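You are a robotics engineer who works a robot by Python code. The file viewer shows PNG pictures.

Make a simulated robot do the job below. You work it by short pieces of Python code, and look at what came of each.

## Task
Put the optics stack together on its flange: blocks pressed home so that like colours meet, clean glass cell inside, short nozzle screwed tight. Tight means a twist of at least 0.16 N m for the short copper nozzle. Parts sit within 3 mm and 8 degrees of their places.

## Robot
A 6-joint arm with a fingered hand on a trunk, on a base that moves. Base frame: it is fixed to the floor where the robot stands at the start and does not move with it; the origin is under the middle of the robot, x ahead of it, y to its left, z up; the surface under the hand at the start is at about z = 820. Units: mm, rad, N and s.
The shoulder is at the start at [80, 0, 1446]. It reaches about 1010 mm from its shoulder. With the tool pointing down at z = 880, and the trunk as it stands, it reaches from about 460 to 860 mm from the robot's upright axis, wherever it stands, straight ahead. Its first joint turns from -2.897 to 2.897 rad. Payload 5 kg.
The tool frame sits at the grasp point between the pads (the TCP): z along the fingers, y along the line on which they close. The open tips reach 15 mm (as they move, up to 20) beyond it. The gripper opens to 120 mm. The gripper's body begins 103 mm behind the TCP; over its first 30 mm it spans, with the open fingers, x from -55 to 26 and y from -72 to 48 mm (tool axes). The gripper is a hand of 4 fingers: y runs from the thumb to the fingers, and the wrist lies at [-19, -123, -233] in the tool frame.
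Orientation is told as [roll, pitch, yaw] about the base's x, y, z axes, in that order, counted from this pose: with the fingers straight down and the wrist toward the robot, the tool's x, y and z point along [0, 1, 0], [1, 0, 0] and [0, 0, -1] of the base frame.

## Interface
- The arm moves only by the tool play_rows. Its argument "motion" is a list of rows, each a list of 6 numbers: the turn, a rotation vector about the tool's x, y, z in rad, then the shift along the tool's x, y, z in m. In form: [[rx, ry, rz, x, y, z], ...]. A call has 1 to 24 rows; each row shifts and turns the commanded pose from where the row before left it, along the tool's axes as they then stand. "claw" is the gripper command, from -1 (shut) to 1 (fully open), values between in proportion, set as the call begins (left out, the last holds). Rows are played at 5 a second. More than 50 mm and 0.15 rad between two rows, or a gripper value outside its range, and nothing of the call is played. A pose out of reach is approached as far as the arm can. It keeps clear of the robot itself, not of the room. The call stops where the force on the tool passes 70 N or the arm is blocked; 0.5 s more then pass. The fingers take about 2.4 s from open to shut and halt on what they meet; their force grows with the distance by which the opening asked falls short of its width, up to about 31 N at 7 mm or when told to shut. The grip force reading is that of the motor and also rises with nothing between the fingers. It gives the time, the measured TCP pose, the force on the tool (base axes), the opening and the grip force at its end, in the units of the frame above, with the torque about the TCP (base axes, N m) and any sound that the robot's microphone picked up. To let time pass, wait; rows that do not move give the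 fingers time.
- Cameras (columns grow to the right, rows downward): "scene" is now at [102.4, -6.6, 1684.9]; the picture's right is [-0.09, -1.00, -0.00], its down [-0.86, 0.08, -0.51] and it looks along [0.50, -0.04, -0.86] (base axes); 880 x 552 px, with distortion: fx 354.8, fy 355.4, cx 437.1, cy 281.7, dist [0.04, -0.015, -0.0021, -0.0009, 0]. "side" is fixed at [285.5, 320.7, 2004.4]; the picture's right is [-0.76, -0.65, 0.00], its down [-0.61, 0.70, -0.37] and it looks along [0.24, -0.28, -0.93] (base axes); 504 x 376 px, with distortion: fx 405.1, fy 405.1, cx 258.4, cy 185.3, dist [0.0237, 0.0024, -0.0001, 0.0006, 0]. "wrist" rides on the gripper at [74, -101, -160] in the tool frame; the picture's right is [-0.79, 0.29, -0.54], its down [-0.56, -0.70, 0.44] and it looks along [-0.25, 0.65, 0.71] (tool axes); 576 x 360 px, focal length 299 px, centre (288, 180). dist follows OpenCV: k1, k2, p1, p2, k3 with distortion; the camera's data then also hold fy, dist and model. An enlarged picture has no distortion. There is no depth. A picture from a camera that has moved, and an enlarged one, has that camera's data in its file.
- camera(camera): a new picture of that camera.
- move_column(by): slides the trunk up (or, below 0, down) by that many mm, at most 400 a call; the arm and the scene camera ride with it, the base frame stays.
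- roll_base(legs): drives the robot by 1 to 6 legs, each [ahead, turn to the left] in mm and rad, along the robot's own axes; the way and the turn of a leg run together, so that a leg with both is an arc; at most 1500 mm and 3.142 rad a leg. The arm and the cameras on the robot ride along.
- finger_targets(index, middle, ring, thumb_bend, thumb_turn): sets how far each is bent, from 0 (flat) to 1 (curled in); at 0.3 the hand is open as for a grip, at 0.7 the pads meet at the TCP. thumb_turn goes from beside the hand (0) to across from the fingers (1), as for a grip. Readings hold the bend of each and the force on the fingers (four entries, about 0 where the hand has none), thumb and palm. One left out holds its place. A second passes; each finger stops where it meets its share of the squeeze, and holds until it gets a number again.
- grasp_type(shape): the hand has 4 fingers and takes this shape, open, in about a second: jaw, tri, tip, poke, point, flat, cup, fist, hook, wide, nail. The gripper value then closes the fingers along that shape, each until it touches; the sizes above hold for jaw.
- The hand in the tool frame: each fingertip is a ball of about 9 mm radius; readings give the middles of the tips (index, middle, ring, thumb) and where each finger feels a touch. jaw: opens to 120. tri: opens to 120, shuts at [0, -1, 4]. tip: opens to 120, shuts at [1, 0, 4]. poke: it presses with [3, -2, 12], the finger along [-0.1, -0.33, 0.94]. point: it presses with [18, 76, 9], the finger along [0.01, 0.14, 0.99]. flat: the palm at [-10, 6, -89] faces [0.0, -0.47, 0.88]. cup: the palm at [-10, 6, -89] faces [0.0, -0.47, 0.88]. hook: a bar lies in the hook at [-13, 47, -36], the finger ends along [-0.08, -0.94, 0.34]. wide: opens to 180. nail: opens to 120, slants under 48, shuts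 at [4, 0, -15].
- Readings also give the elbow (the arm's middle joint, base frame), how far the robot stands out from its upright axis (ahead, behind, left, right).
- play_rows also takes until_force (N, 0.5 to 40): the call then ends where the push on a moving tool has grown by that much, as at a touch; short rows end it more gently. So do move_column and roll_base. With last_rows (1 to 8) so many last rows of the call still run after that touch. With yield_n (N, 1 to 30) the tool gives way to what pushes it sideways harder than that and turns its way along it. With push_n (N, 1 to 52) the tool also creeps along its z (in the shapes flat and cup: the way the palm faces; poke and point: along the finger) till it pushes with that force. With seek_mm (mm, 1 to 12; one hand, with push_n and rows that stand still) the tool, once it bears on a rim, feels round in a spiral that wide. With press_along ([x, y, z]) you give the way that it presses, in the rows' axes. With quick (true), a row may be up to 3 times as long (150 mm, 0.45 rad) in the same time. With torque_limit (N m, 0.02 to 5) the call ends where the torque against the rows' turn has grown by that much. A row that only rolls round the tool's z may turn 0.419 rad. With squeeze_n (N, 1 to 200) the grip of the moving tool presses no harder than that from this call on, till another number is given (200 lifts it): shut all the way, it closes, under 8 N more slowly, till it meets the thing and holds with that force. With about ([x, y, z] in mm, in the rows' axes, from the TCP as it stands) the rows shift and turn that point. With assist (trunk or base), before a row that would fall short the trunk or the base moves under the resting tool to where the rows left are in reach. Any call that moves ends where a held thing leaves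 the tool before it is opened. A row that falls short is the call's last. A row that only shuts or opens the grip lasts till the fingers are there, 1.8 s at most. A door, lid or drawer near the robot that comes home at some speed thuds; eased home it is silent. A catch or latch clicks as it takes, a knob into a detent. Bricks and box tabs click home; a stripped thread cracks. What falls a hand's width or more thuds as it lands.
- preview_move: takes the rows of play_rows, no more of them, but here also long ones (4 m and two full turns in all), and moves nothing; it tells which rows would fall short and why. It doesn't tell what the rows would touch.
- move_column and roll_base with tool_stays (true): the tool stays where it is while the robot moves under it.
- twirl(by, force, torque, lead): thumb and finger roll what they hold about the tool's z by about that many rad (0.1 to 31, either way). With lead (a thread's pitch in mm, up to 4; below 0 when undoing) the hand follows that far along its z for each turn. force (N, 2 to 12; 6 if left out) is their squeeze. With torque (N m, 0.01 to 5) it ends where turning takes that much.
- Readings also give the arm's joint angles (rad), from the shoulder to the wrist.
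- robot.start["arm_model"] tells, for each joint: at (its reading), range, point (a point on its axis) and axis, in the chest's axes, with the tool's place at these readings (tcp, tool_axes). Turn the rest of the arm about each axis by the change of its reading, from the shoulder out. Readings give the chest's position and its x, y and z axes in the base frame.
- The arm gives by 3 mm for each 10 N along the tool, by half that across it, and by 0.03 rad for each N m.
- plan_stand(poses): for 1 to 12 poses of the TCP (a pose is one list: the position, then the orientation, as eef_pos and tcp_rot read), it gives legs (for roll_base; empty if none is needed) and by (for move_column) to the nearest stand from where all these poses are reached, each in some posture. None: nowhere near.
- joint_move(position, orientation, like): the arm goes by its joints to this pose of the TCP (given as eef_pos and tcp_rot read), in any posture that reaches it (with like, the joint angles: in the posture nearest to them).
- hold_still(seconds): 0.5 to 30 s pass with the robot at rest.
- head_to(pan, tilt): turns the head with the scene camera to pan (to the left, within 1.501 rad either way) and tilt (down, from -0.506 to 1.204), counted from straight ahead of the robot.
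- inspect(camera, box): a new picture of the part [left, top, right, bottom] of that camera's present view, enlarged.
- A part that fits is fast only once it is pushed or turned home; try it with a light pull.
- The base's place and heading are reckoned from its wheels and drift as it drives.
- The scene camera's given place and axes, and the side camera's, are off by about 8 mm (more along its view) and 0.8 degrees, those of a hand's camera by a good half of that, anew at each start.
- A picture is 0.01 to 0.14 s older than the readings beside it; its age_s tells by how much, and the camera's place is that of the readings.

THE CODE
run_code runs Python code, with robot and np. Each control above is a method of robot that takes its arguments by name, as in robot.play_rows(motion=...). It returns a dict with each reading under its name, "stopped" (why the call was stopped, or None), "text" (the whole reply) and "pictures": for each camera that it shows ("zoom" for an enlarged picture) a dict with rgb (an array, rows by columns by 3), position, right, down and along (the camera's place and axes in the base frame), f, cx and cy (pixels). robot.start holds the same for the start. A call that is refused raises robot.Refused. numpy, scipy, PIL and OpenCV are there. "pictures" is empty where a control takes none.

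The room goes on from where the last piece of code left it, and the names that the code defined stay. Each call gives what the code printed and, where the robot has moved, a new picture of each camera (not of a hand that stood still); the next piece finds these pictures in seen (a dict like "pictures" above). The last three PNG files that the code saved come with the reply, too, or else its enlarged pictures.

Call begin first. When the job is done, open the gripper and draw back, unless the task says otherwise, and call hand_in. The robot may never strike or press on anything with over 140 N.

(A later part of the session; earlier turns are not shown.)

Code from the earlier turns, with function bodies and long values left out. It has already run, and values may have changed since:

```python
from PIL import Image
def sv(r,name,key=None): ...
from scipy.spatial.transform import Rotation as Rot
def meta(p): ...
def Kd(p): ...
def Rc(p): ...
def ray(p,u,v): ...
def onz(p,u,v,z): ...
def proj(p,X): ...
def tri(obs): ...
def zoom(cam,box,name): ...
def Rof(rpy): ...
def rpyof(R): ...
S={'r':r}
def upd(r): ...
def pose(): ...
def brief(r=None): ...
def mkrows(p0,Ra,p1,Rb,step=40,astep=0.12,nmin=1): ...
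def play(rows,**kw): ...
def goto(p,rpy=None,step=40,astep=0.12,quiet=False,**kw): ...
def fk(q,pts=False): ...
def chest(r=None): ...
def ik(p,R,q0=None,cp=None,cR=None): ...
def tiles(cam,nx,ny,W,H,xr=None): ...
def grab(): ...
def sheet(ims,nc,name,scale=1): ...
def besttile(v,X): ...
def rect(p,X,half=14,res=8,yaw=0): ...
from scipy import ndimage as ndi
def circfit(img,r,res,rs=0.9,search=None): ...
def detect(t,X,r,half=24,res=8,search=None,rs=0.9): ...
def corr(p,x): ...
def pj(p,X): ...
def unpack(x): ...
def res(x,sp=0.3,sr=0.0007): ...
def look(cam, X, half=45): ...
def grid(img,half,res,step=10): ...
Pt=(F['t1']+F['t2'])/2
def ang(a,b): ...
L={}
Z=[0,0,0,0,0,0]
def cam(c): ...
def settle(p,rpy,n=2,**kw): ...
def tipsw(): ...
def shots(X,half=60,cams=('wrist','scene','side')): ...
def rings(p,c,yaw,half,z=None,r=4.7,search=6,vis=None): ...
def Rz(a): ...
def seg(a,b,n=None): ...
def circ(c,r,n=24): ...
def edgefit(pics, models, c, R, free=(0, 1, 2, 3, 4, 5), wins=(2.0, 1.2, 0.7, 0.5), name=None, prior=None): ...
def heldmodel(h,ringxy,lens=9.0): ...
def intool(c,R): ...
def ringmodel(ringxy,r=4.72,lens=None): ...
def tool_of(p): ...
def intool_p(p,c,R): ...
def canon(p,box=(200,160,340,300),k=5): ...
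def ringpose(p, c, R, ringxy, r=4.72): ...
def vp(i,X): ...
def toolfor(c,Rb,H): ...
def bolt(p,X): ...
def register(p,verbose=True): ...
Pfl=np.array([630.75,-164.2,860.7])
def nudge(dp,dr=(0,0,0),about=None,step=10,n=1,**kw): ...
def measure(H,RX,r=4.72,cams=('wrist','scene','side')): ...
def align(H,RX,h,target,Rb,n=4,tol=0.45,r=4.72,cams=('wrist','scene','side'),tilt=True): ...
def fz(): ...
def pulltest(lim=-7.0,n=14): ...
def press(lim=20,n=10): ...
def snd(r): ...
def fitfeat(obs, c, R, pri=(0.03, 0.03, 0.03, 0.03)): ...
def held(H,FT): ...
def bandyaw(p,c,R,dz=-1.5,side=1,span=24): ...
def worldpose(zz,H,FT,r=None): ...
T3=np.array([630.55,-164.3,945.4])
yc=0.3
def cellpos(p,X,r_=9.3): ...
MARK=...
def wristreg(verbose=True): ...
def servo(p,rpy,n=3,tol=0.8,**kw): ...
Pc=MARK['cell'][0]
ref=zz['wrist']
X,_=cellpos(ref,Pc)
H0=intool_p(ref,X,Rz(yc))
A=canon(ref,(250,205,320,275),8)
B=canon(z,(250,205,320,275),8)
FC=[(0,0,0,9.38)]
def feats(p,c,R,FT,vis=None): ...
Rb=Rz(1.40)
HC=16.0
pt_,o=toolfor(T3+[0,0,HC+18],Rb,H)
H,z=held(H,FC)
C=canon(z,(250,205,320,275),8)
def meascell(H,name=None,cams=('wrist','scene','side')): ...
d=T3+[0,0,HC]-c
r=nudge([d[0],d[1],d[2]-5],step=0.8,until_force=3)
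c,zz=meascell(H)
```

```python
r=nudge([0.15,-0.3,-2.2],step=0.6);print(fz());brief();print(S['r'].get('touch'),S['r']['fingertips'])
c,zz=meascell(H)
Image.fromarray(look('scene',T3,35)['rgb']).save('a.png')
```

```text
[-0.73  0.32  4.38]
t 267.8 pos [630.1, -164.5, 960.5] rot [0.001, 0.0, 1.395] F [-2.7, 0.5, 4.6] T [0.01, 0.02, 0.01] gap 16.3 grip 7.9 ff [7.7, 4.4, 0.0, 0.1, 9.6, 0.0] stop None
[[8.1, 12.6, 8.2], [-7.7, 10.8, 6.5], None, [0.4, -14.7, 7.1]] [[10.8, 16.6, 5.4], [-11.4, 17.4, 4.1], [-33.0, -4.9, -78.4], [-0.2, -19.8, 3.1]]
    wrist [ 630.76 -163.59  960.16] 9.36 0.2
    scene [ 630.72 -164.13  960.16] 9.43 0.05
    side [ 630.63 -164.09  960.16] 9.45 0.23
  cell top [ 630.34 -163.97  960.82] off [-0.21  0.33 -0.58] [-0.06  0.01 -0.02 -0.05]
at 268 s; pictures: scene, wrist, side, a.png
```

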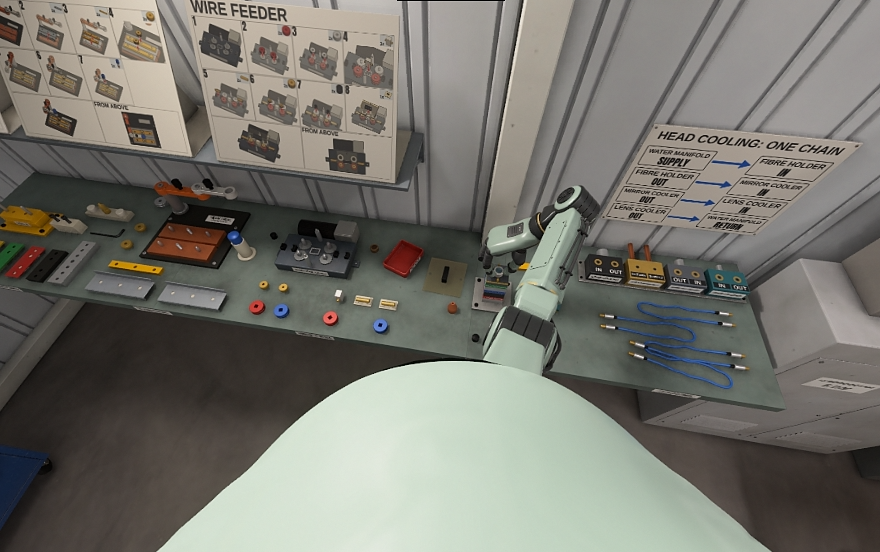

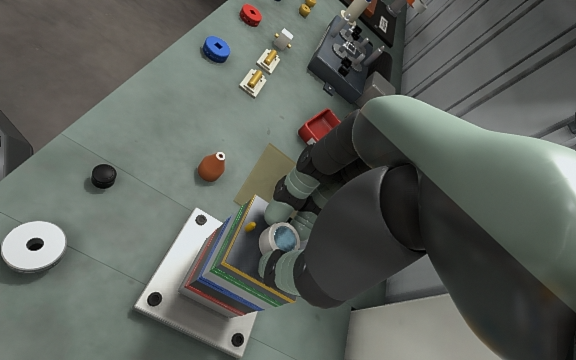

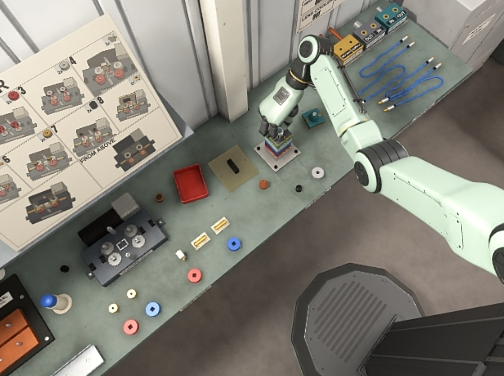

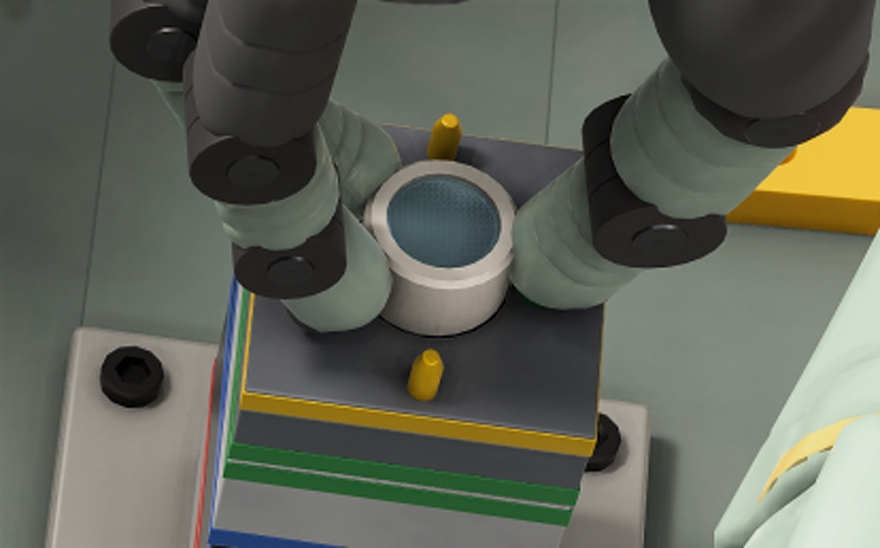

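```python
r=nudge([0,0,1.2],step=0.6);print(fz())
c,zz=meascell(H)
r=upd(robot.play_rows(motion=[Z]*4,claw=-0.55));brief();snd(r);print(r['fingertips'])
z1=register(look('scene',Pfl+[0,0,40],70),False);z2=register(look('wrist',Pfl+[0,0,40],70),False)
for zt in (955.5,958,960.5):
    print(zt);cellpos(z1,np.r_[T3[:2],zt],9.38);cellpos(z2,np.r_[T3[:2],zt],9.38)
Image.fromarray(look('scene',T3,35)['rgb']).save('a.png');Image.fromarray(look('wrist',T3+[0,0,5],30)['rgb']).save('b.png')
```

```text
[-0.8   1.61  4.66]
    wrist [ 630.79 -163.98  960.11] 9.4 0.17
    scene [ 630.67 -164.34  960.11] 9.44 0.06
    side [ 630.64 -164.27  960.11] 9.52 0.22
  cell top [ 630.48 -164.24  960.52] off [-0.07  0.06 -0.88] [-0.08  0.01 -0.02 -0.08]
t 271.4 pos [630.1, -164.9, 960.6] rot [0.001, 0.0, 1.395] F [0.0, 1.0, 0.5] T [0.05, 0.06, 0.02] gap 25.1 grip 0.1 ff [0.5, 0.1, 0.1, 0.0, 0.0, 0.1] stop None
[[11.7, 22.7, 5.1], [-10.8, 22.0, 5.2], [-33.0, -4.9, -78.4], [-0.2, -24.2, 4.2]]
955.5
   cell [ 630.3  -164.68  955.5 ] 9.43 0.05
   cell [ 630.44 -164.72  955.5 ] 9.39 0.17
958
   cell [ 628.62 -164.13  958.  ] 9.4 0.05
   cell [ 629.12 -166.01  958.  ] 9.25 0.16
960.5
   cell [ 626.93 -163.59  960.5 ] 9.37 0.05
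   cell [ 627.81 -167.3   960.5 ] 9.12 0.16
at 271 s; pictures: scene, wrist, side, a.png, b.png
```

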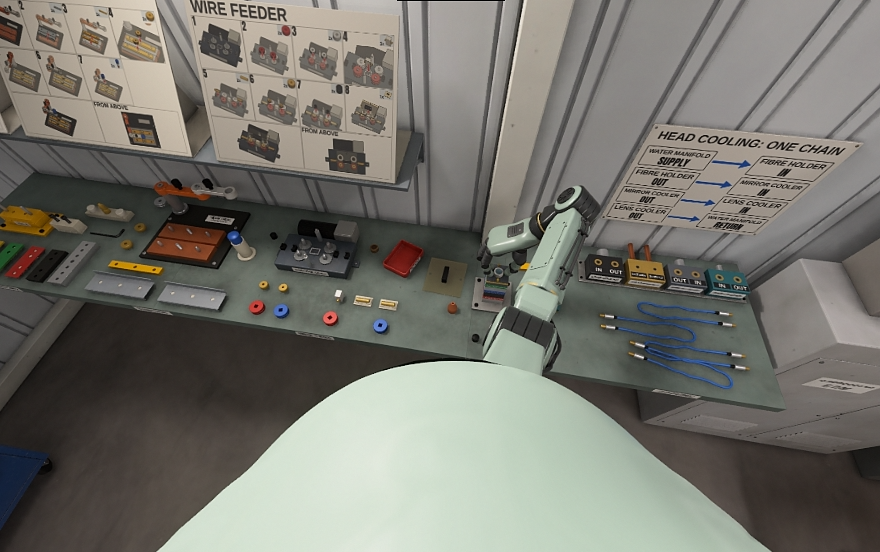

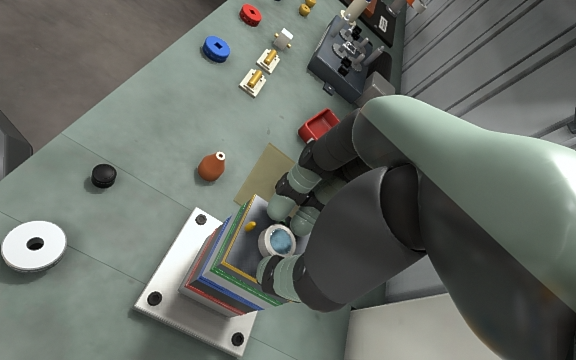

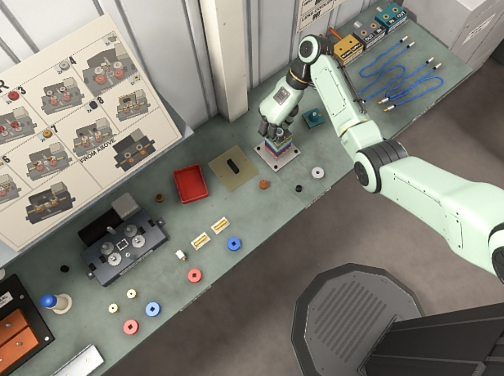

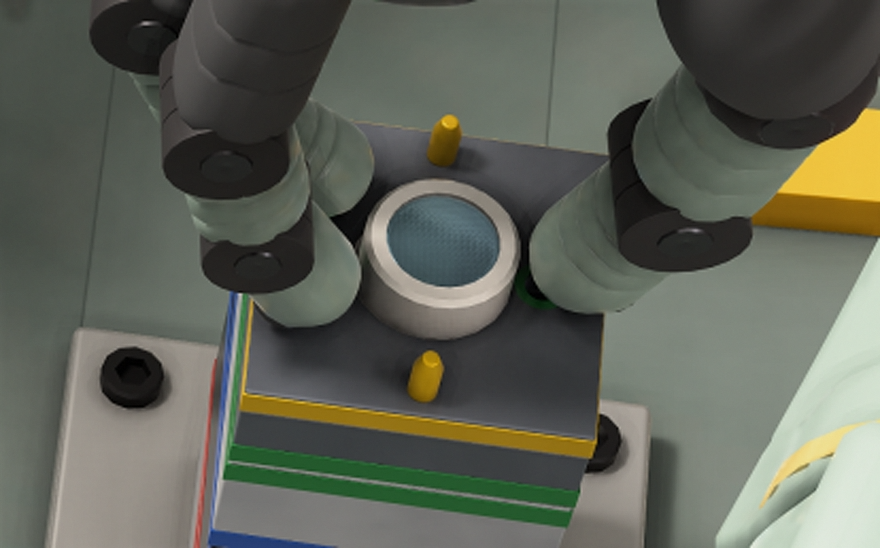

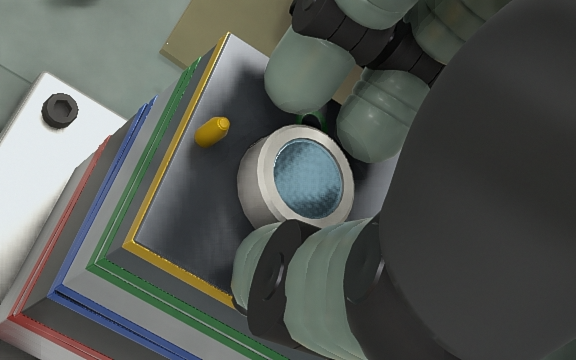

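```python
r=upd(robot.play_rows(motion=[Z]*2,claw=-0.45));
r=nudge([0,0,20],step=4);brief()
r=upd(robot.play_rows(motion=[Z]*5,claw=-0.88));brief();print(r['fingertips'])
tp=np.array(r['fingertips'])[[0,1,3]]
# centre of the circle through the three tips
A_=2*(tp[1:,:2]-tp[0,:2]);cc=np.linalg.solve(A_,(tp[1:,:2]**2).sum(1)-(tp[0,:2]**2).sum());print(cc,np.linalg.norm(tp[0,:2]-cc))
Rt=Rof([0,0,1.4]);tgt=np.array([630.45,-164.55,972.5])-Rt@[cc[0],cc[1],0]
t,Rt=servo(tgt,[0,0,1.4],n=2,step=3,until_force=3)
r=nudge([0,0,-6],step=0.7,until_force=3);brief();snd(r);print(r.get('touch'))
press(8);print(S['r'].get('touch'))
Image.fromarray(look('scene',T3+[0,0,10],35)['rgb']).save('a.png')
r=nudge([0,0,12],step=3);r=nudge([0,0,25],step=10);brief()
z1=register(look('scene',Pfl+[0,0,40],70),False);z2=register(look('wrist',Pfl+[0,0,40],70),False)
cellpos(z1,np.r_[T3[:2],955.5],9.38);cellpos(z2,np.r_[T3[:2],955.5],9.38)
Image.fromarray(z1['rgb']).save('b.png')
```

```text
t 273.6 pos [630.7, -165.4, 979.2] rot [-0.002, 0.0, 1.392] F [-0.2, 0.5, -0.6] T [0.0, 0.02, -0.03] gap 32.0 grip 0.1 ff [0.1, 0.0, 0.0, 0.0, 0.1, 0.0] stop None
t 275.6 pos [630.6, -165.4, 978.8] rot [0.001, 0.0, 1.395] F [-0.2, -1.3, -0.9] T [0.03, -0.02, -0.01] gap 7.1 grip 0.0 ff [0.1, 0.0, 0.0, 0.1, 0.0, 0.0] stop None
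[[11.3, 11.9, 3.3], [-11.4, 12.5, 4.3], [-32.7, -8.5, -67.2], [-0.6, -11.9, 3.2]]
[-0.3   2.82] 14.727013423828788
  true [ 631.23 -164.91  979.28] [-0.0013, 0.002, 1.395] read [ 630.81 -165.61  978.58] ['b', 'c', 'd', 'roll', 'noz'] max res 0.34
  true [ 629.92 -167.53  971.99] [-0.0001, 0.0021, 1.3946] read [ 628.63 -168.15  971.96] ['b', 'c', 'd', 'roll', 'noz'] max res 0.33
t 278.9 pos [628.5, -168.6, 968.4] rot [0.0, 0.0, 1.393] F [-1.0, 0.0, 0.5] T [0.03, -0.02, -0.01] gap 7.7 grip 0.1 ff [0.2, 1.5, 0.0, 0.0, 0.0, 0.1] stop stopped in row 9: the force on the tool changed by as much as was asked; the commanded pose now lies on the row's line, as far along as the tool got
[None, [-10.8, 8.6, 14.4], None, None]
press [-1.41 -0.01  8.55]
t 284.1 pos [628.7, -166.5, 967.9] rot [-0.003, -0.003, 1.395] F [-0.7, -0.9, 9.8] T [0.03, -0.08, -0.03] gap 7.6 grip 0.0 ff [0.0, 9.3, 0.0, 0.0, 0.0, 0.1] stop None
[None, [-8.8, 7.8, 14.5], None, None]
t 286.3 pos [627.7, -167.7, 1001.5] rot [0.0, 0.0, 1.393] F [0.8, 0.7, -0.1] T [-0.01, 0.03, 0.02] gap 8.2 grip 0.1 ff [0.0, 0.0, 0.1, 0.0, 0.0, 0.0] stop None
   cell [ 630.62 -164.26  955.5 ] 9.44 0.14
   cell [ 630.79 -164.29  955.5 ] 9.37 0.24
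at 286 s; pictures: scene, wrist, side, a.png, b.png
```

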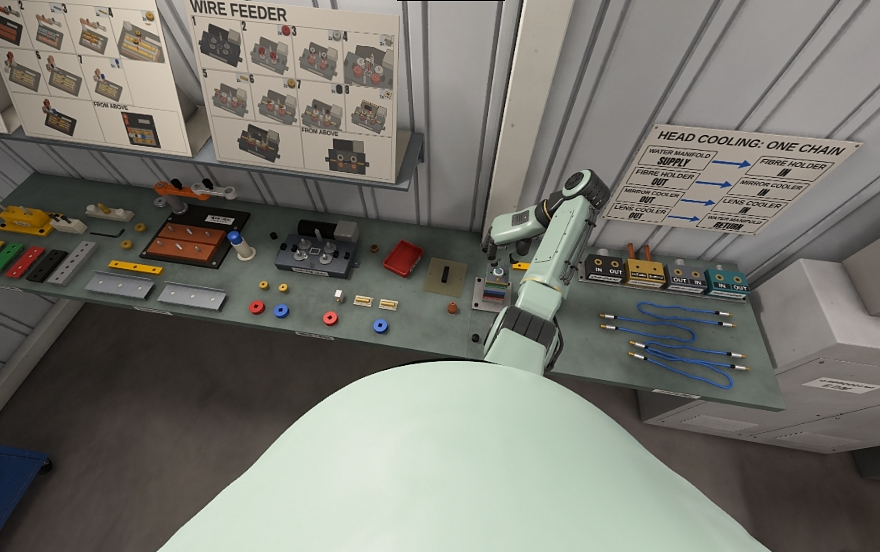

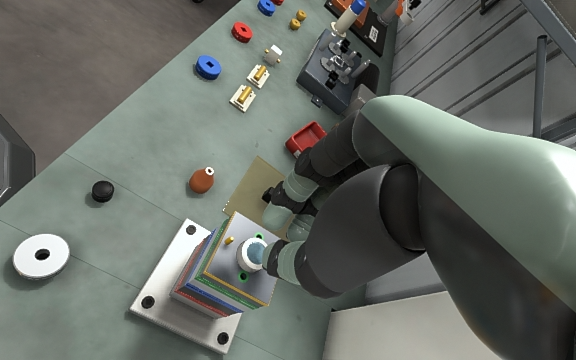

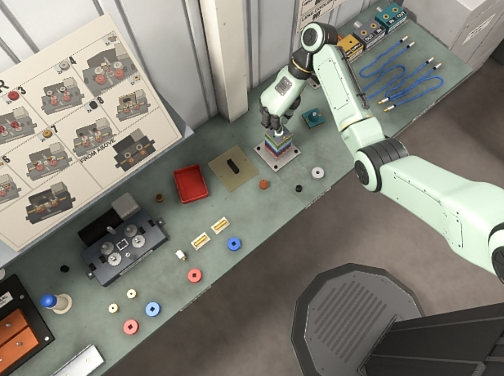

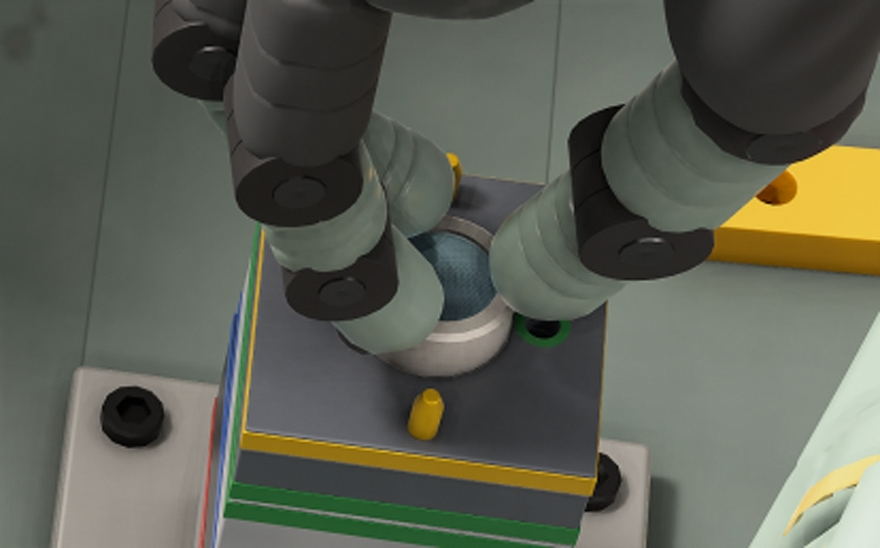

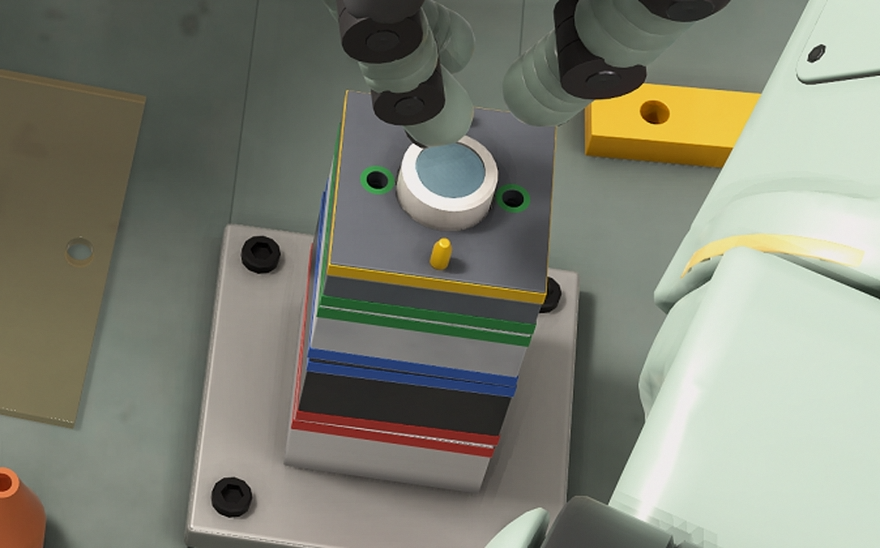

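```python
r=upd(robot.play_rows(motion=[Z]*6,claw=0.25,squeeze_n=200));brief()
yt=1.1488-np.pi/2;ut=np.array([np.cos(yt),np.sin(yt),0])
goto([590,-330,1010],[0,0,0.4],step=25,astep=0.1)
goto([Pt[0],Pt[1],940],[0,0,yt],step=25,astep=0.1)
goto([Pt[0],Pt[1],885],[0,0,yt],step=15)
zz=shots(Pt+[0,0,10],45)
for k in zz: rings(zz[k],Pt,1.1488,24,r=4.72)
wristreg()
```

```text
t 288.8 pos [627.7, -167.6, 1001.2] rot [0.002, -0.001, 1.394] F [-0.8, -0.7, -0.2] T [0.0, -0.03, 0.02] gap 72.2 grip 0.1 ff [0.1, 0.0, 0.1, 0.1, 0.1, 0.0] stop None
t 291.2 pos [591.8, -330.0, 1010.3] rot [0.002, 0.0, 0.398] F [-0.2, 0.6, 0.0] T [0.03, 0.01, -0.02] gap 72.3 grip 0.0 ff [0.0, 0.0, 0.0, 0.1, 0.1, 0.0] stop None
t 293.5 pos [614.4, -336.9, 939.9] rot [0.0, -0.005, -0.421] F [0.4, 0.2, 0.7] T [0.0, 0.01, -0.02] gap 72.3 grip 0.0 ff [0.0, 0.0, 0.0, 0.1, 0.1, 0.0] stop None
t 294.6 pos [614.7, -332.8, 885.0] rot [-0.001, 0.001, -0.417] F [-0.1, -0.1, -0.5] T [-0.01, 0.02, 0.03] gap 72.3 grip 0.1 ff [0.0, 0.1, 0.0, 0.1, 0.1, 0.0] stop None
  c [ 614.41 -334.6   836.82] yaw 1.1510 sep 48.18 R,e [(4.76, 0.02), (4.73, 0.08)]
  c [ 613.07 -333.16  836.82] yaw 1.0543 sep 46.53 R,e [(4.67, 0.02), (4.33, 0.37)]
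  c [ 615.87 -334.97  836.82] yaw 1.1901 sep 47.51 R,e [(4.71, 0.02), (4.59, 0.4)]
  true [ 614.48 -332.61  885.48] [-0.0027, 0.005, -0.4208] read [ 613.73 -332.68  885.23] ['b', 'c', 'y1', 'y2', 't1', 't2'] max res 0.27
at 295 s; pictures: scene, wrist, side, a.png, b.png, c.png
```

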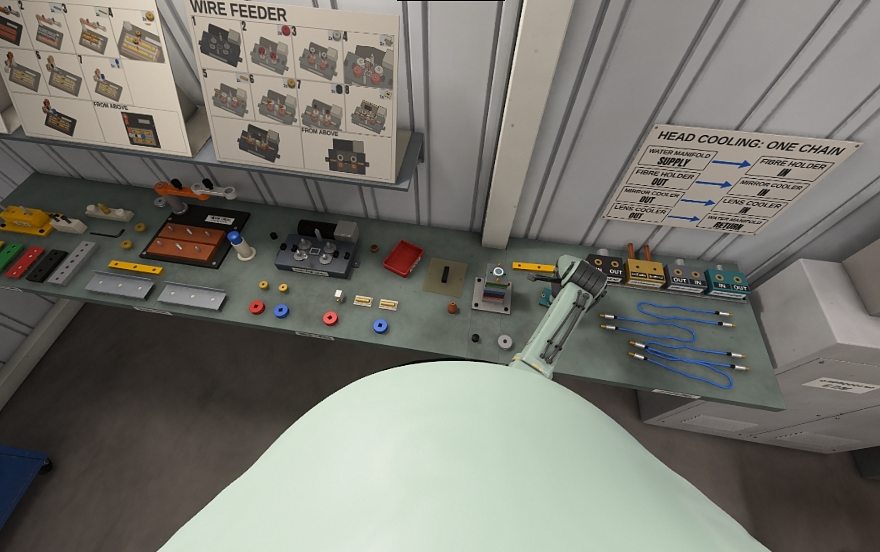

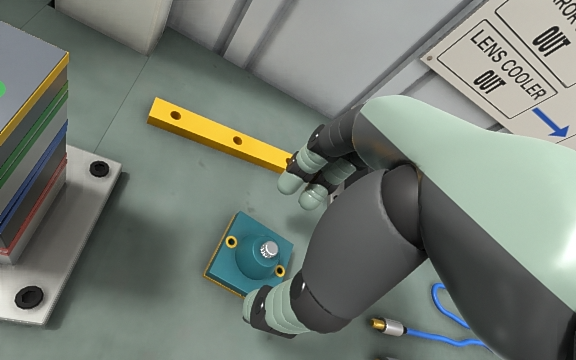

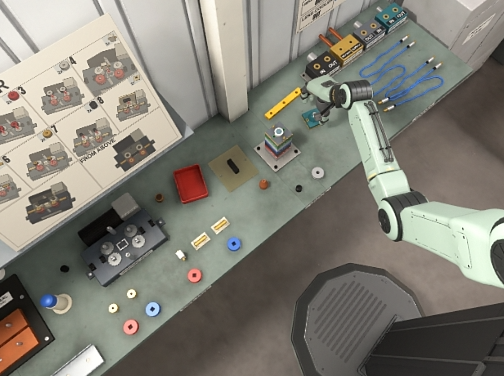

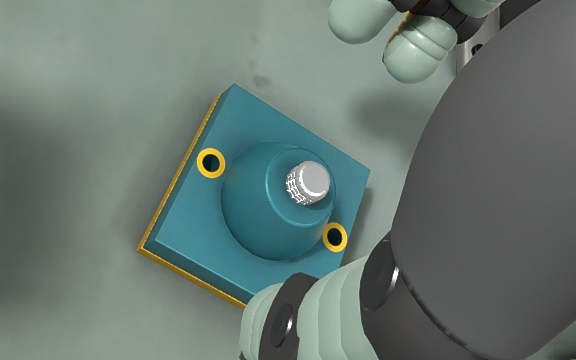

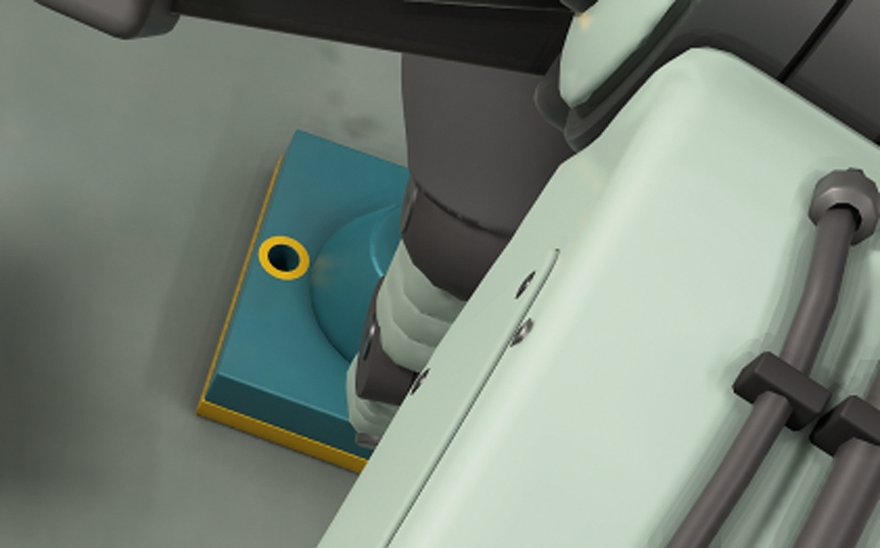

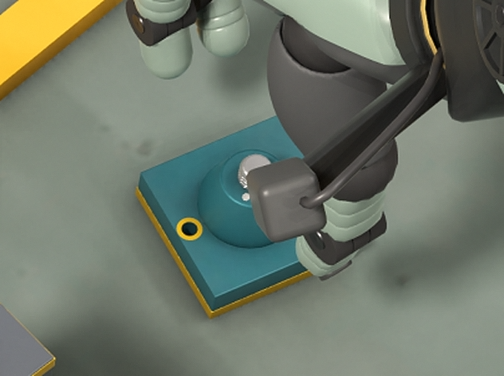

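```python
zst=look('wrist',Pt+[0,0,25],14);Image.fromarray(zst['rgb']).save('a.png')
ims=[]
for zt in (20,30,32):
    for p in (register(zz['wrist'],False),L['scene','t'],L['side','t'],vp(10,Pt+[0,0,25])):
        ims.append(grid(rect(p,Pt+[0,0,zt],15,9,yt)[0],15,9,5))
sheet(ims,4,'b.png')
t,Rt=servo([Pt[0]+0.5,Pt[1],848],[0,0,yt],n=1,step=6,until_force=3)
t,Rt=servo([Pt[0]+0.5,Pt[1],837.3],[0,0,yt],n=3,tol=1.0,step=3,until_force=3);brief()
```

```text
no bolts
  no bolts
  no bolts
  true [ 614.48 -332.61  885.48] [-0.0027, 0.005, -0.4208] read [ 613.73 -332.68  885.23] ['b', 'c', 'y1', 'y2', 't1', 't2'] max res 0.27
  true [ 615.28 -335.    848.64] [-0.0018, 0.0041, -0.421] read [ 615.5  -336.77  847.98] ['b', 'y1', 'y2', 't1'] max res 0.18
  true [ 615.28 -335.    848.64] [-0.0018, 0.0041, -0.421] read [ 615.5  -336.77  847.98] ['b', 'y1', 'y2', 't1'] max res 0.18
  true [ 616.15 -335.2   837.02] [-0.0011, 0.0041, -0.4205] read [ 616.48 -336.21  836.14] ['b', 'y1', 'y2', 't1'] max res 0.17
t 297.7 pos [616.4, -335.6, 835.8] rot [0.0, 0.001, -0.418] F [0.2, 0.1, 0.1] T [0.0, -0.02, -0.01] gap 72.3 grip 0.0 ff [0.0, 0.0, 0.1, 0.0, 0.0, 0.0] stop None
at 298 s; pictures: scene, wrist, side, a.png, b.png
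```

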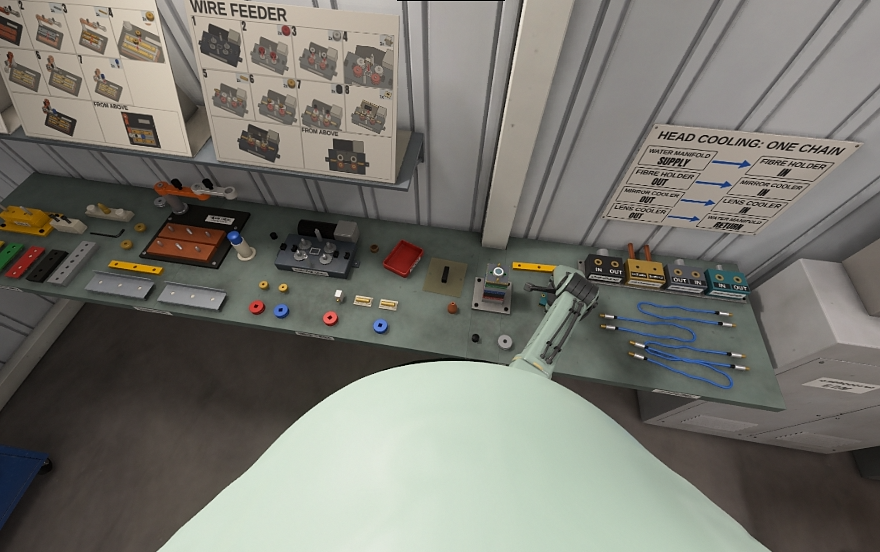

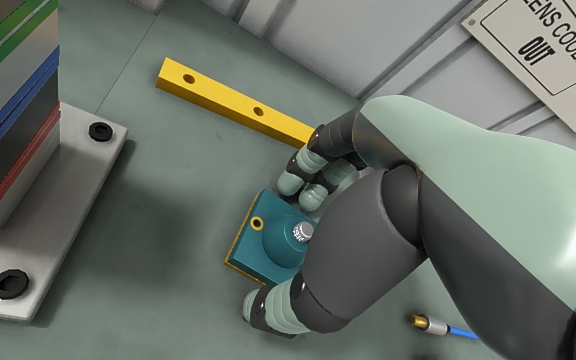

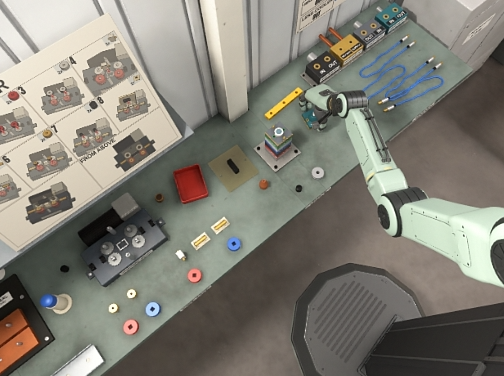

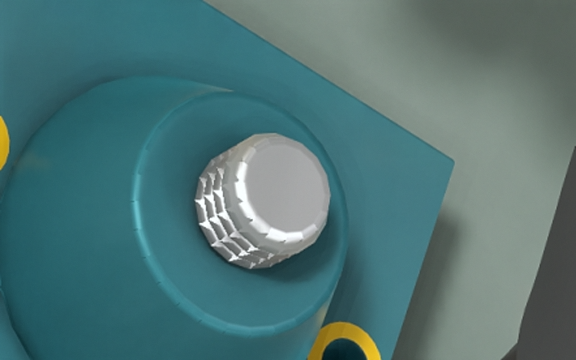

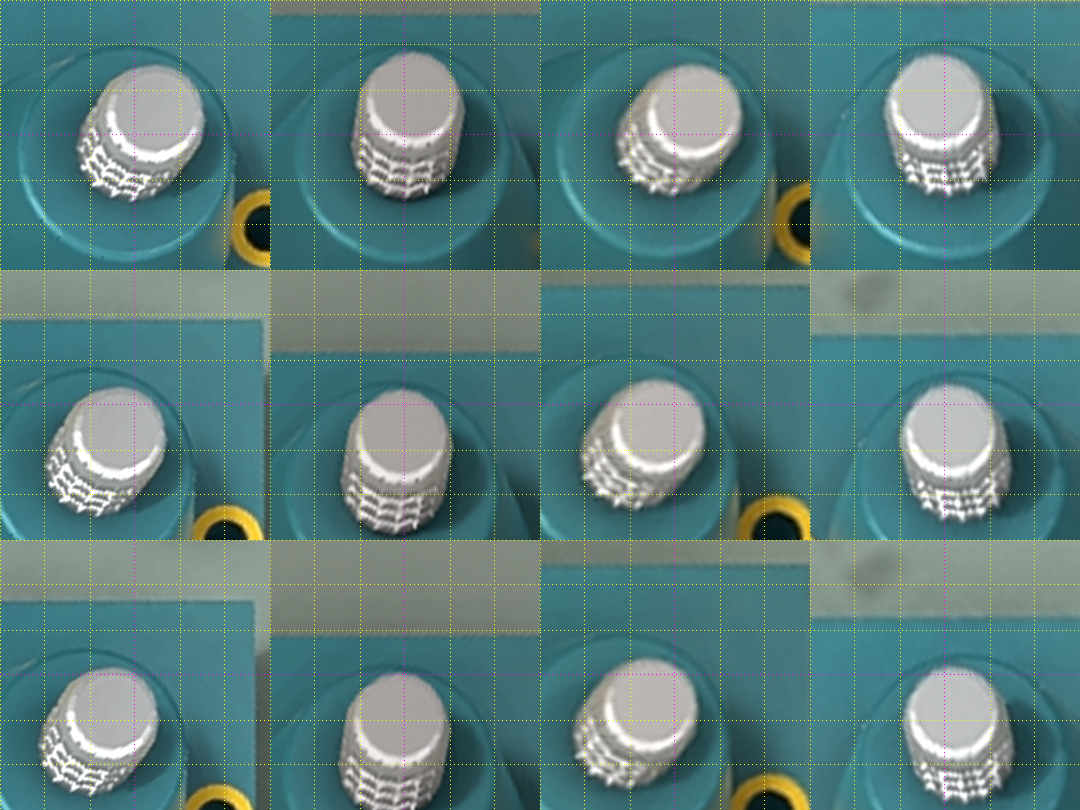

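```python
r=upd(robot.play_rows(motion=[Z]*3,claw=0.03))
r=upd(robot.play_rows(motion=[Z]*6,claw=-1));brief();print(r['fingertips'],r.get('touch'))
MARK.pop('t1');MARK.pop('t2')
FT=[(0,24,0,4.72),(0,-24,0,4.72)];HT=16.2
ref=look('wrist',Pt,45);p_,Rt=tool_of(ref)
c0=np.array([Pt[0],Pt[1],836.8])+(p_-wristreg()[0])
y=bandyaw(ref,c0,Rz(yt),-14.5);print(y)
c,R,e=fitfeat([(ref,Q,u_) for Q,u_ in feats(ref,c0,Rz(yt),FT)],c0,Rz(y[0]),(0.03,0.03,0.5,1));print(c,Rot.from_matrix(R).as_euler('xyz'),e)
H0=intool_p(ref,c,R);print(H0[0])
nudge([0,0,20],step=5);nudge([0,0,40],step=15);brief()
H,z=held(H0,FT)
sheet([canon(ref),canon(z)],2,'a.png')
```

```text
t 300.9 pos [616.5, -335.6, 835.7] rot [-0.001, 0.003, -0.417] F [-0.3, 0.1, -0.2] T [0.03, -0.01, -0.01] gap 48.3 grip 30.4 ff [14.4, 14.8, 0.1, 0.0, 29.2, 0.0] stop None
[[11.0, 35.1, 5.6], [-11.1, 35.5, 5.2], [-32.3, -6.4, -77.9], [-0.3, -35.5, 2.8]] [[11.1, 30.5, 4.9], [-11.1, 29.5, 5.1], None, [-0.3, -27.9, 3.6]]
  true [ 616.18 -335.13  836.79] [-0.0011, 0.003, -0.4209] read [ 616.48 -336.19  836.11] ['b', 'y1', 'y2'] max res 0.13
(np.float64(-0.4270101525064893), np.float64(0.008873546646914754))
[ 617.64 -336.54  836.12] [ 0.    0.   -0.43] [-0.  0.]
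[ 0.14  1.2  -0.01]
t 303.2 pos [616.9, -333.9, 894.0] rot [-0.001, 0.003, -0.418] F [-0.3, -0.4, -2.1] T [0.0, 0.0, 0.0] gap 48.1 grip 30.6 ff [14.4, 14.7, 0.0, 0.0, 28.9, 0.0] stop None
  in tool [ 0.09  1.12 -0.01] change [-0.05 -0.08  0.  ] [0.0, 0.0, -0.0008] 1
at 303 s; pictures: scene, wrist, side, a.png
```

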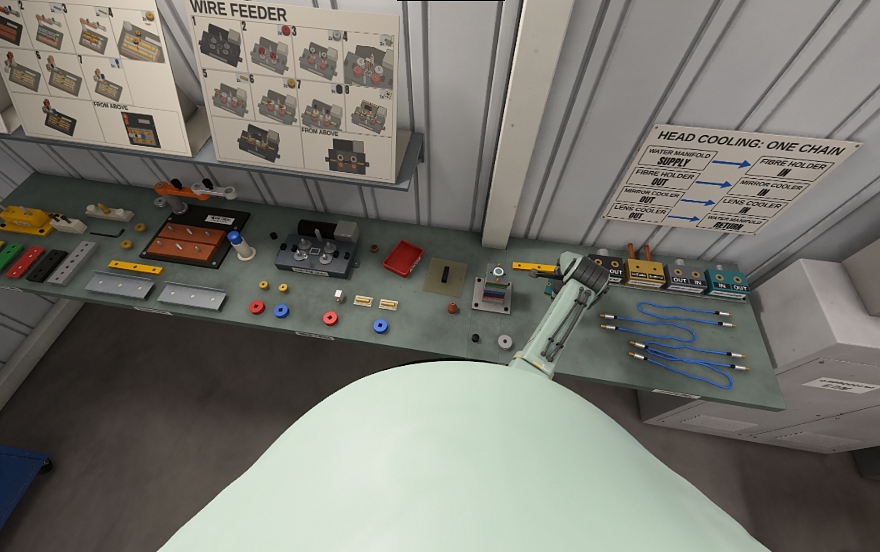

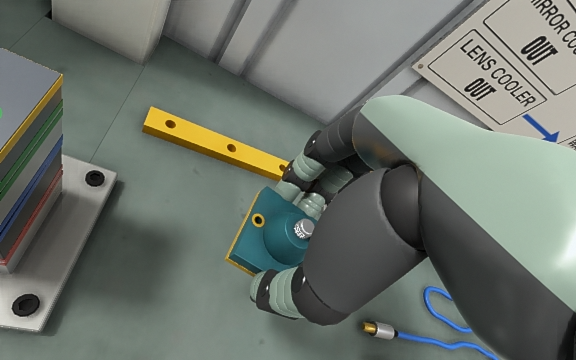

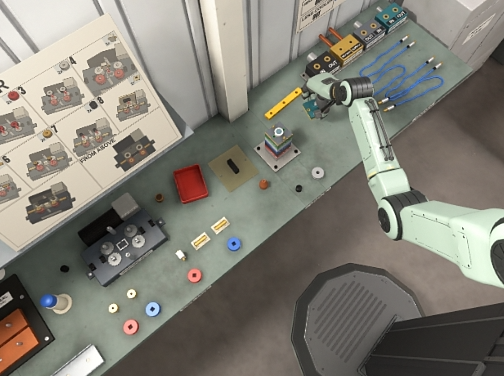

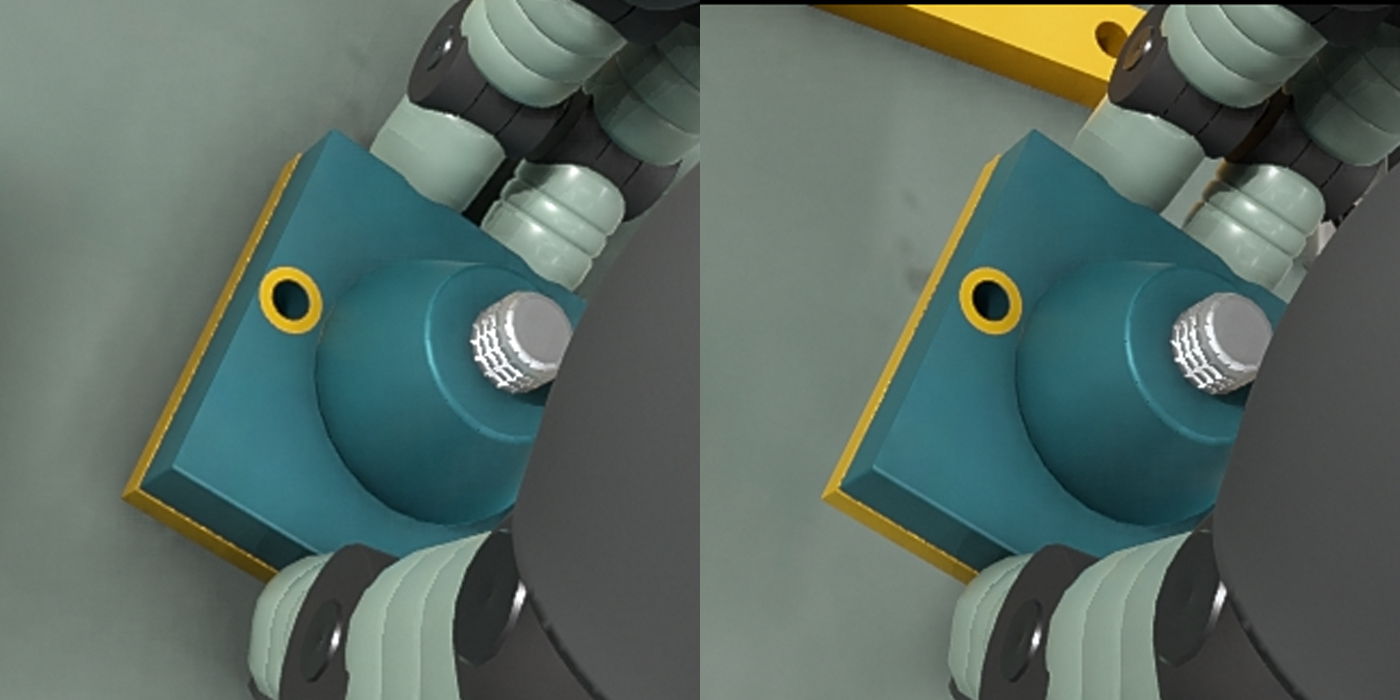

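```python
Rb=Rz(-0.165+np.pi/2)
pt_,o=toolfor(T3+[0,0,HT+26],Rb,H);print(pt_,o)
goto([600,-330,1010],[0,0,-0.1],step=25,astep=0.1)
goto([610,-260,1012],[0,0,0.9],step=25,astep=0.1)
goto([pt_[0],pt_[1],1010],o,step=20,astep=0.1)
goto(pt_,o,step=8)
BAND=-14.5
c,R,zz=measure(H,FT)
for k,n in zip(zz,'abc'): Image.fromarray(zz[k]['rgb']).save(n+'.png')
```

```text
[ 630.47 -165.42  987.59] [-0.    0.    1.41]
t 304.7 pos [597.5, -332.0, 1011.3] rot [0.001, -0.007, -0.102] F [1.6, -0.3, -1.6] T [0.03, -0.01, -0.02] gap 48.1 grip 31.1 ff [14.4, 14.4, 0.0, 0.1, 28.8, 0.1] stop None
t 307.2 pos [611.1, -261.5, 1013.3] rot [-0.002, 0.003, 0.907] F [0.4, -0.6, -2.1] T [-0.02, 0.01, 0.03] gap 48.1 grip 30.8 ff [14.3, 14.5, 0.0, 0.1, 28.8, 0.0] stop None
t 308.9 pos [631.6, -165.4, 1010.5] rot [-0.002, -0.006, 1.413] F [0.5, 0.5, -1.6] T [-0.01, 0.03, 0.0] gap 48.1 grip 31.4 ff [14.3, 14.4, 0.0, 0.1, 28.8, 0.1] stop None
t 309.8 pos [630.1, -165.3, 985.8] rot [-0.003, 0.0, 1.412] F [0.2, 0.4, -2.1] T [0.0, 0.02, 0.01] gap 48.1 grip 30.6 ff [14.3, 14.4, 0.0, 0.1, 28.8, 0.1] stop None
  by readings [ 630.18 -164.18  985.81]  by sight [ 631.73 -163.75  987.53] rpy [-0.0016, -0.0022, 1.4045] [('wrist', 1, True), ('scene', 1, True), ('side', 1, True)] band [1.4045] max res 0.20
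at 310 s; pictures: scene, wrist, side, a.png, b.png, c.png
```

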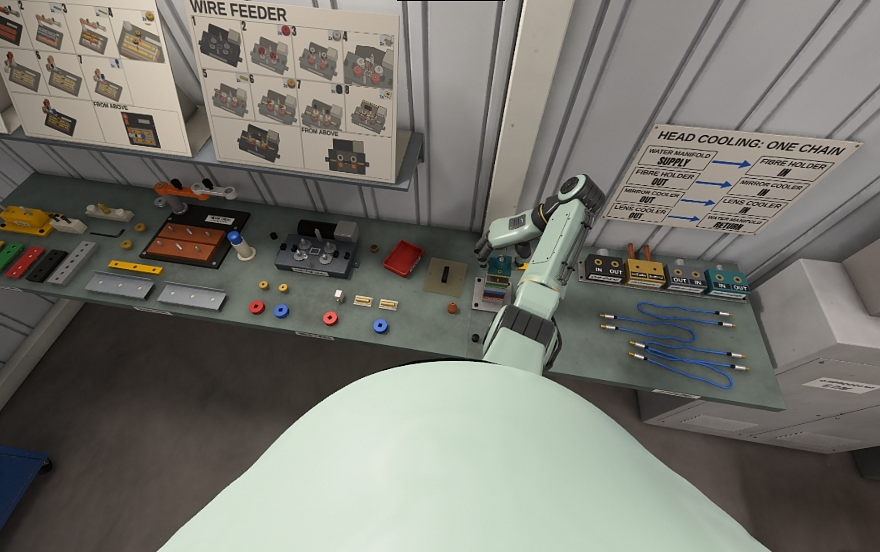

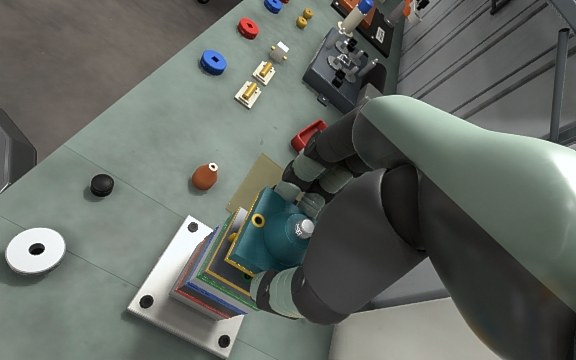

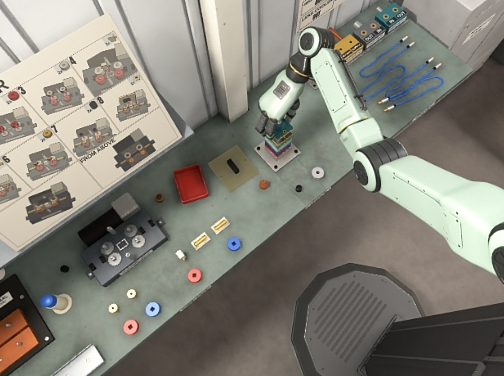

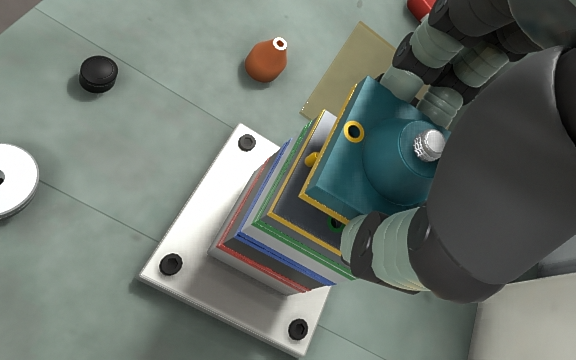

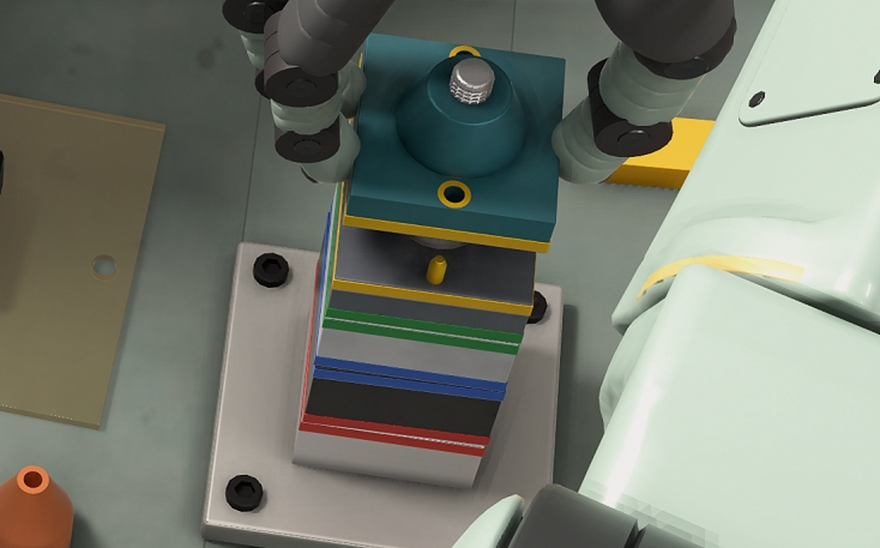

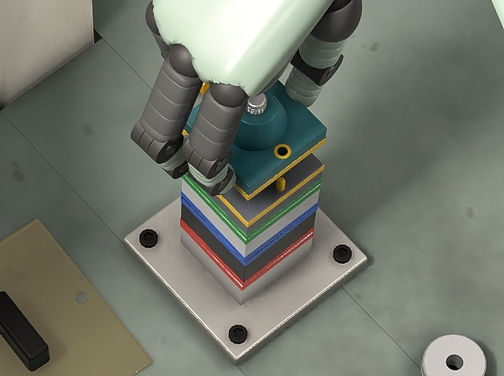

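```python
def worldpose(zz,H,FT,r=None):
    p,Rt=pose();c=p+Rt@H[0];R=Rt@H[1];ob=[];nm=[];ys=[]
    qs={k:register(z,False) for k,z in zz.items()}
    for k,q in qs.items():
        o=feats(q,c,R,FT);ob+=[(q,Q,u) for Q,u in o];nm.append((k,len(o),q is not zz[k]))
    c1,R1,e=fitfeat(ob,c,R,(0.03,0.03,0.03,0.3))
    for k,q in qs.items():
        if BAND and k!='wrist':
            y=bandyaw(q,c1,R1,BAND)
            if y is not None and y[1]<0.08: ys.append(y[0])
    if ys: R=Rz(np.mean(ys)-Rot.from_matrix(R).as_euler('xyz')[2])@R
    c2,R2,e=fitfeat(ob,c,R,(0.03,0.03,0.03,1 if ys else 0.03))
    print('  by readings',c,' by sight',c2,'rpy',np.round(Rot.from_matrix(R2).as_euler('xyz'),4).tolist(),nm,'band',np.round(ys,4).tolist(),'max res %.2f'%(np.abs(e).max() if len(e) else -1))
    return c2,R2
c,R,zz=align(H,FT,HT,T3+[0,0,14],Rb,n=1,tol=0.6)
for i in range(4):
    b=c+R@[0,0,-HT];d=T3-b;dr=Rot.from_matrix(Rb@R.T).as_rotvec();print(d,dr[2])
    if np.linalg.norm(d[:2])<0.6 and abs(dr[2])<0.012: break
    nudge([d[0]*0.8,d[1]*0.8,-0.3],[0,0,dr[2]*0.8],about=b,n=2);c,R,zz=measure(H,FT)
d=T3-(c+R@[0,0,-HT])
r=nudge([d[0],d[1],d[2]-1],step=1.0,until_force=5);brief();snd(r)
c,R,zz=measure(H,FT);g=c+R@[0,0,-HT]-T3;print('gap',g)
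if g[2]<2.0:
    press(20)
    c,R,zz=measure(H,FT);g=c+R@[0,0,-HT]-T3;print('gap',g)
Image.fromarray(zz['scene']['rgb']).save('a.png');Image.fromarray(zz['side']['rgb']).save('b.png')
```

```text
by readings [ 630.18 -164.18  985.81]  by sight [ 631.72 -163.78  987.52] rpy [-0.0016, -0.0022, 1.4033] [('wrist', 1, True), ('scene', 1, True), ('side', 1, True)] band [1.4021, 1.4045] max res 0.20
off [ 1.2   0.55 11.92] [0.0019, -0.0019, -0.0025]
  by readings [ 628.38 -165.18  974.51]  by sight [ 629.53 -164.86  975.42] rpy [-0.0036, -0.0002, 1.4029] [('wrist', 1, True), ('scene', 1, True), ('side', 1, True)] band [1.4021, 1.4037] max res 0.07
off [-0.97 -0.56 -0.19] [-0.0004, -0.0036, -0.0029]
[  0.97   0.56 -13.81] 0.0028923087201317994
  by readings [ 630.38 -163.68  972.11]  by sight [ 630.42 -163.97  974.63] rpy [-0.0016, -0.0022, 1.4028] [('wrist', 1, True), ('scene', 1, True), ('side', 1, True)] band [1.4021, 1.4034] max res 0.06
[  0.1   -0.37 -13.03] 0.0030400398237706546
t 315.1 pos [629.1, -164.7, 961.0] rot [-0.003, 0.0, 1.412] F [0.1, -0.4, -1.7] T [-0.02, 0.01, 0.04] gap 47.3 grip 30.4 ff [14.7, 13.9, 0.1, 0.0, 29.1, 0.1] stop None
  by readings [ 629.18 -163.58  961.01]  by sight [ 630.82 -164.03  962.3 ] rpy [-0.0016, -0.0022, 1.4019] [('wrist', 1, True), ('scene', 1, True), ('side', 1, True)] band [1.4013, 1.4025] max res 0.08
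gap [0.3  0.3  0.69]
    HEARD snap
press [-2.25 -1.25 21.03]
t 322.8 pos [628.8, -165.5, 959.1] rot [-0.006, 0.0, 1.412] F [-3.6, -1.2, 21.4] T [0.09, -0.02, 0.0] gap 48.1 grip 31.1 ff [15.7, 15.2, 0.1, 0.1, 32.3, 0.0] stop None
  by readings [ 628.88 -164.38  959.11]  by sight [ 630.74 -164.28  961.63] rpy [-0.0046, -0.0023, 1.402] [('wrist', 1, True), ('scene', 1, True), ('side', 1, True)] band [1.4013, 1.4028] max res 0.06
gap [0.27 0.05 0.02]
at 323 s; pictures: scene, wrist, side, a.png, b.png
```

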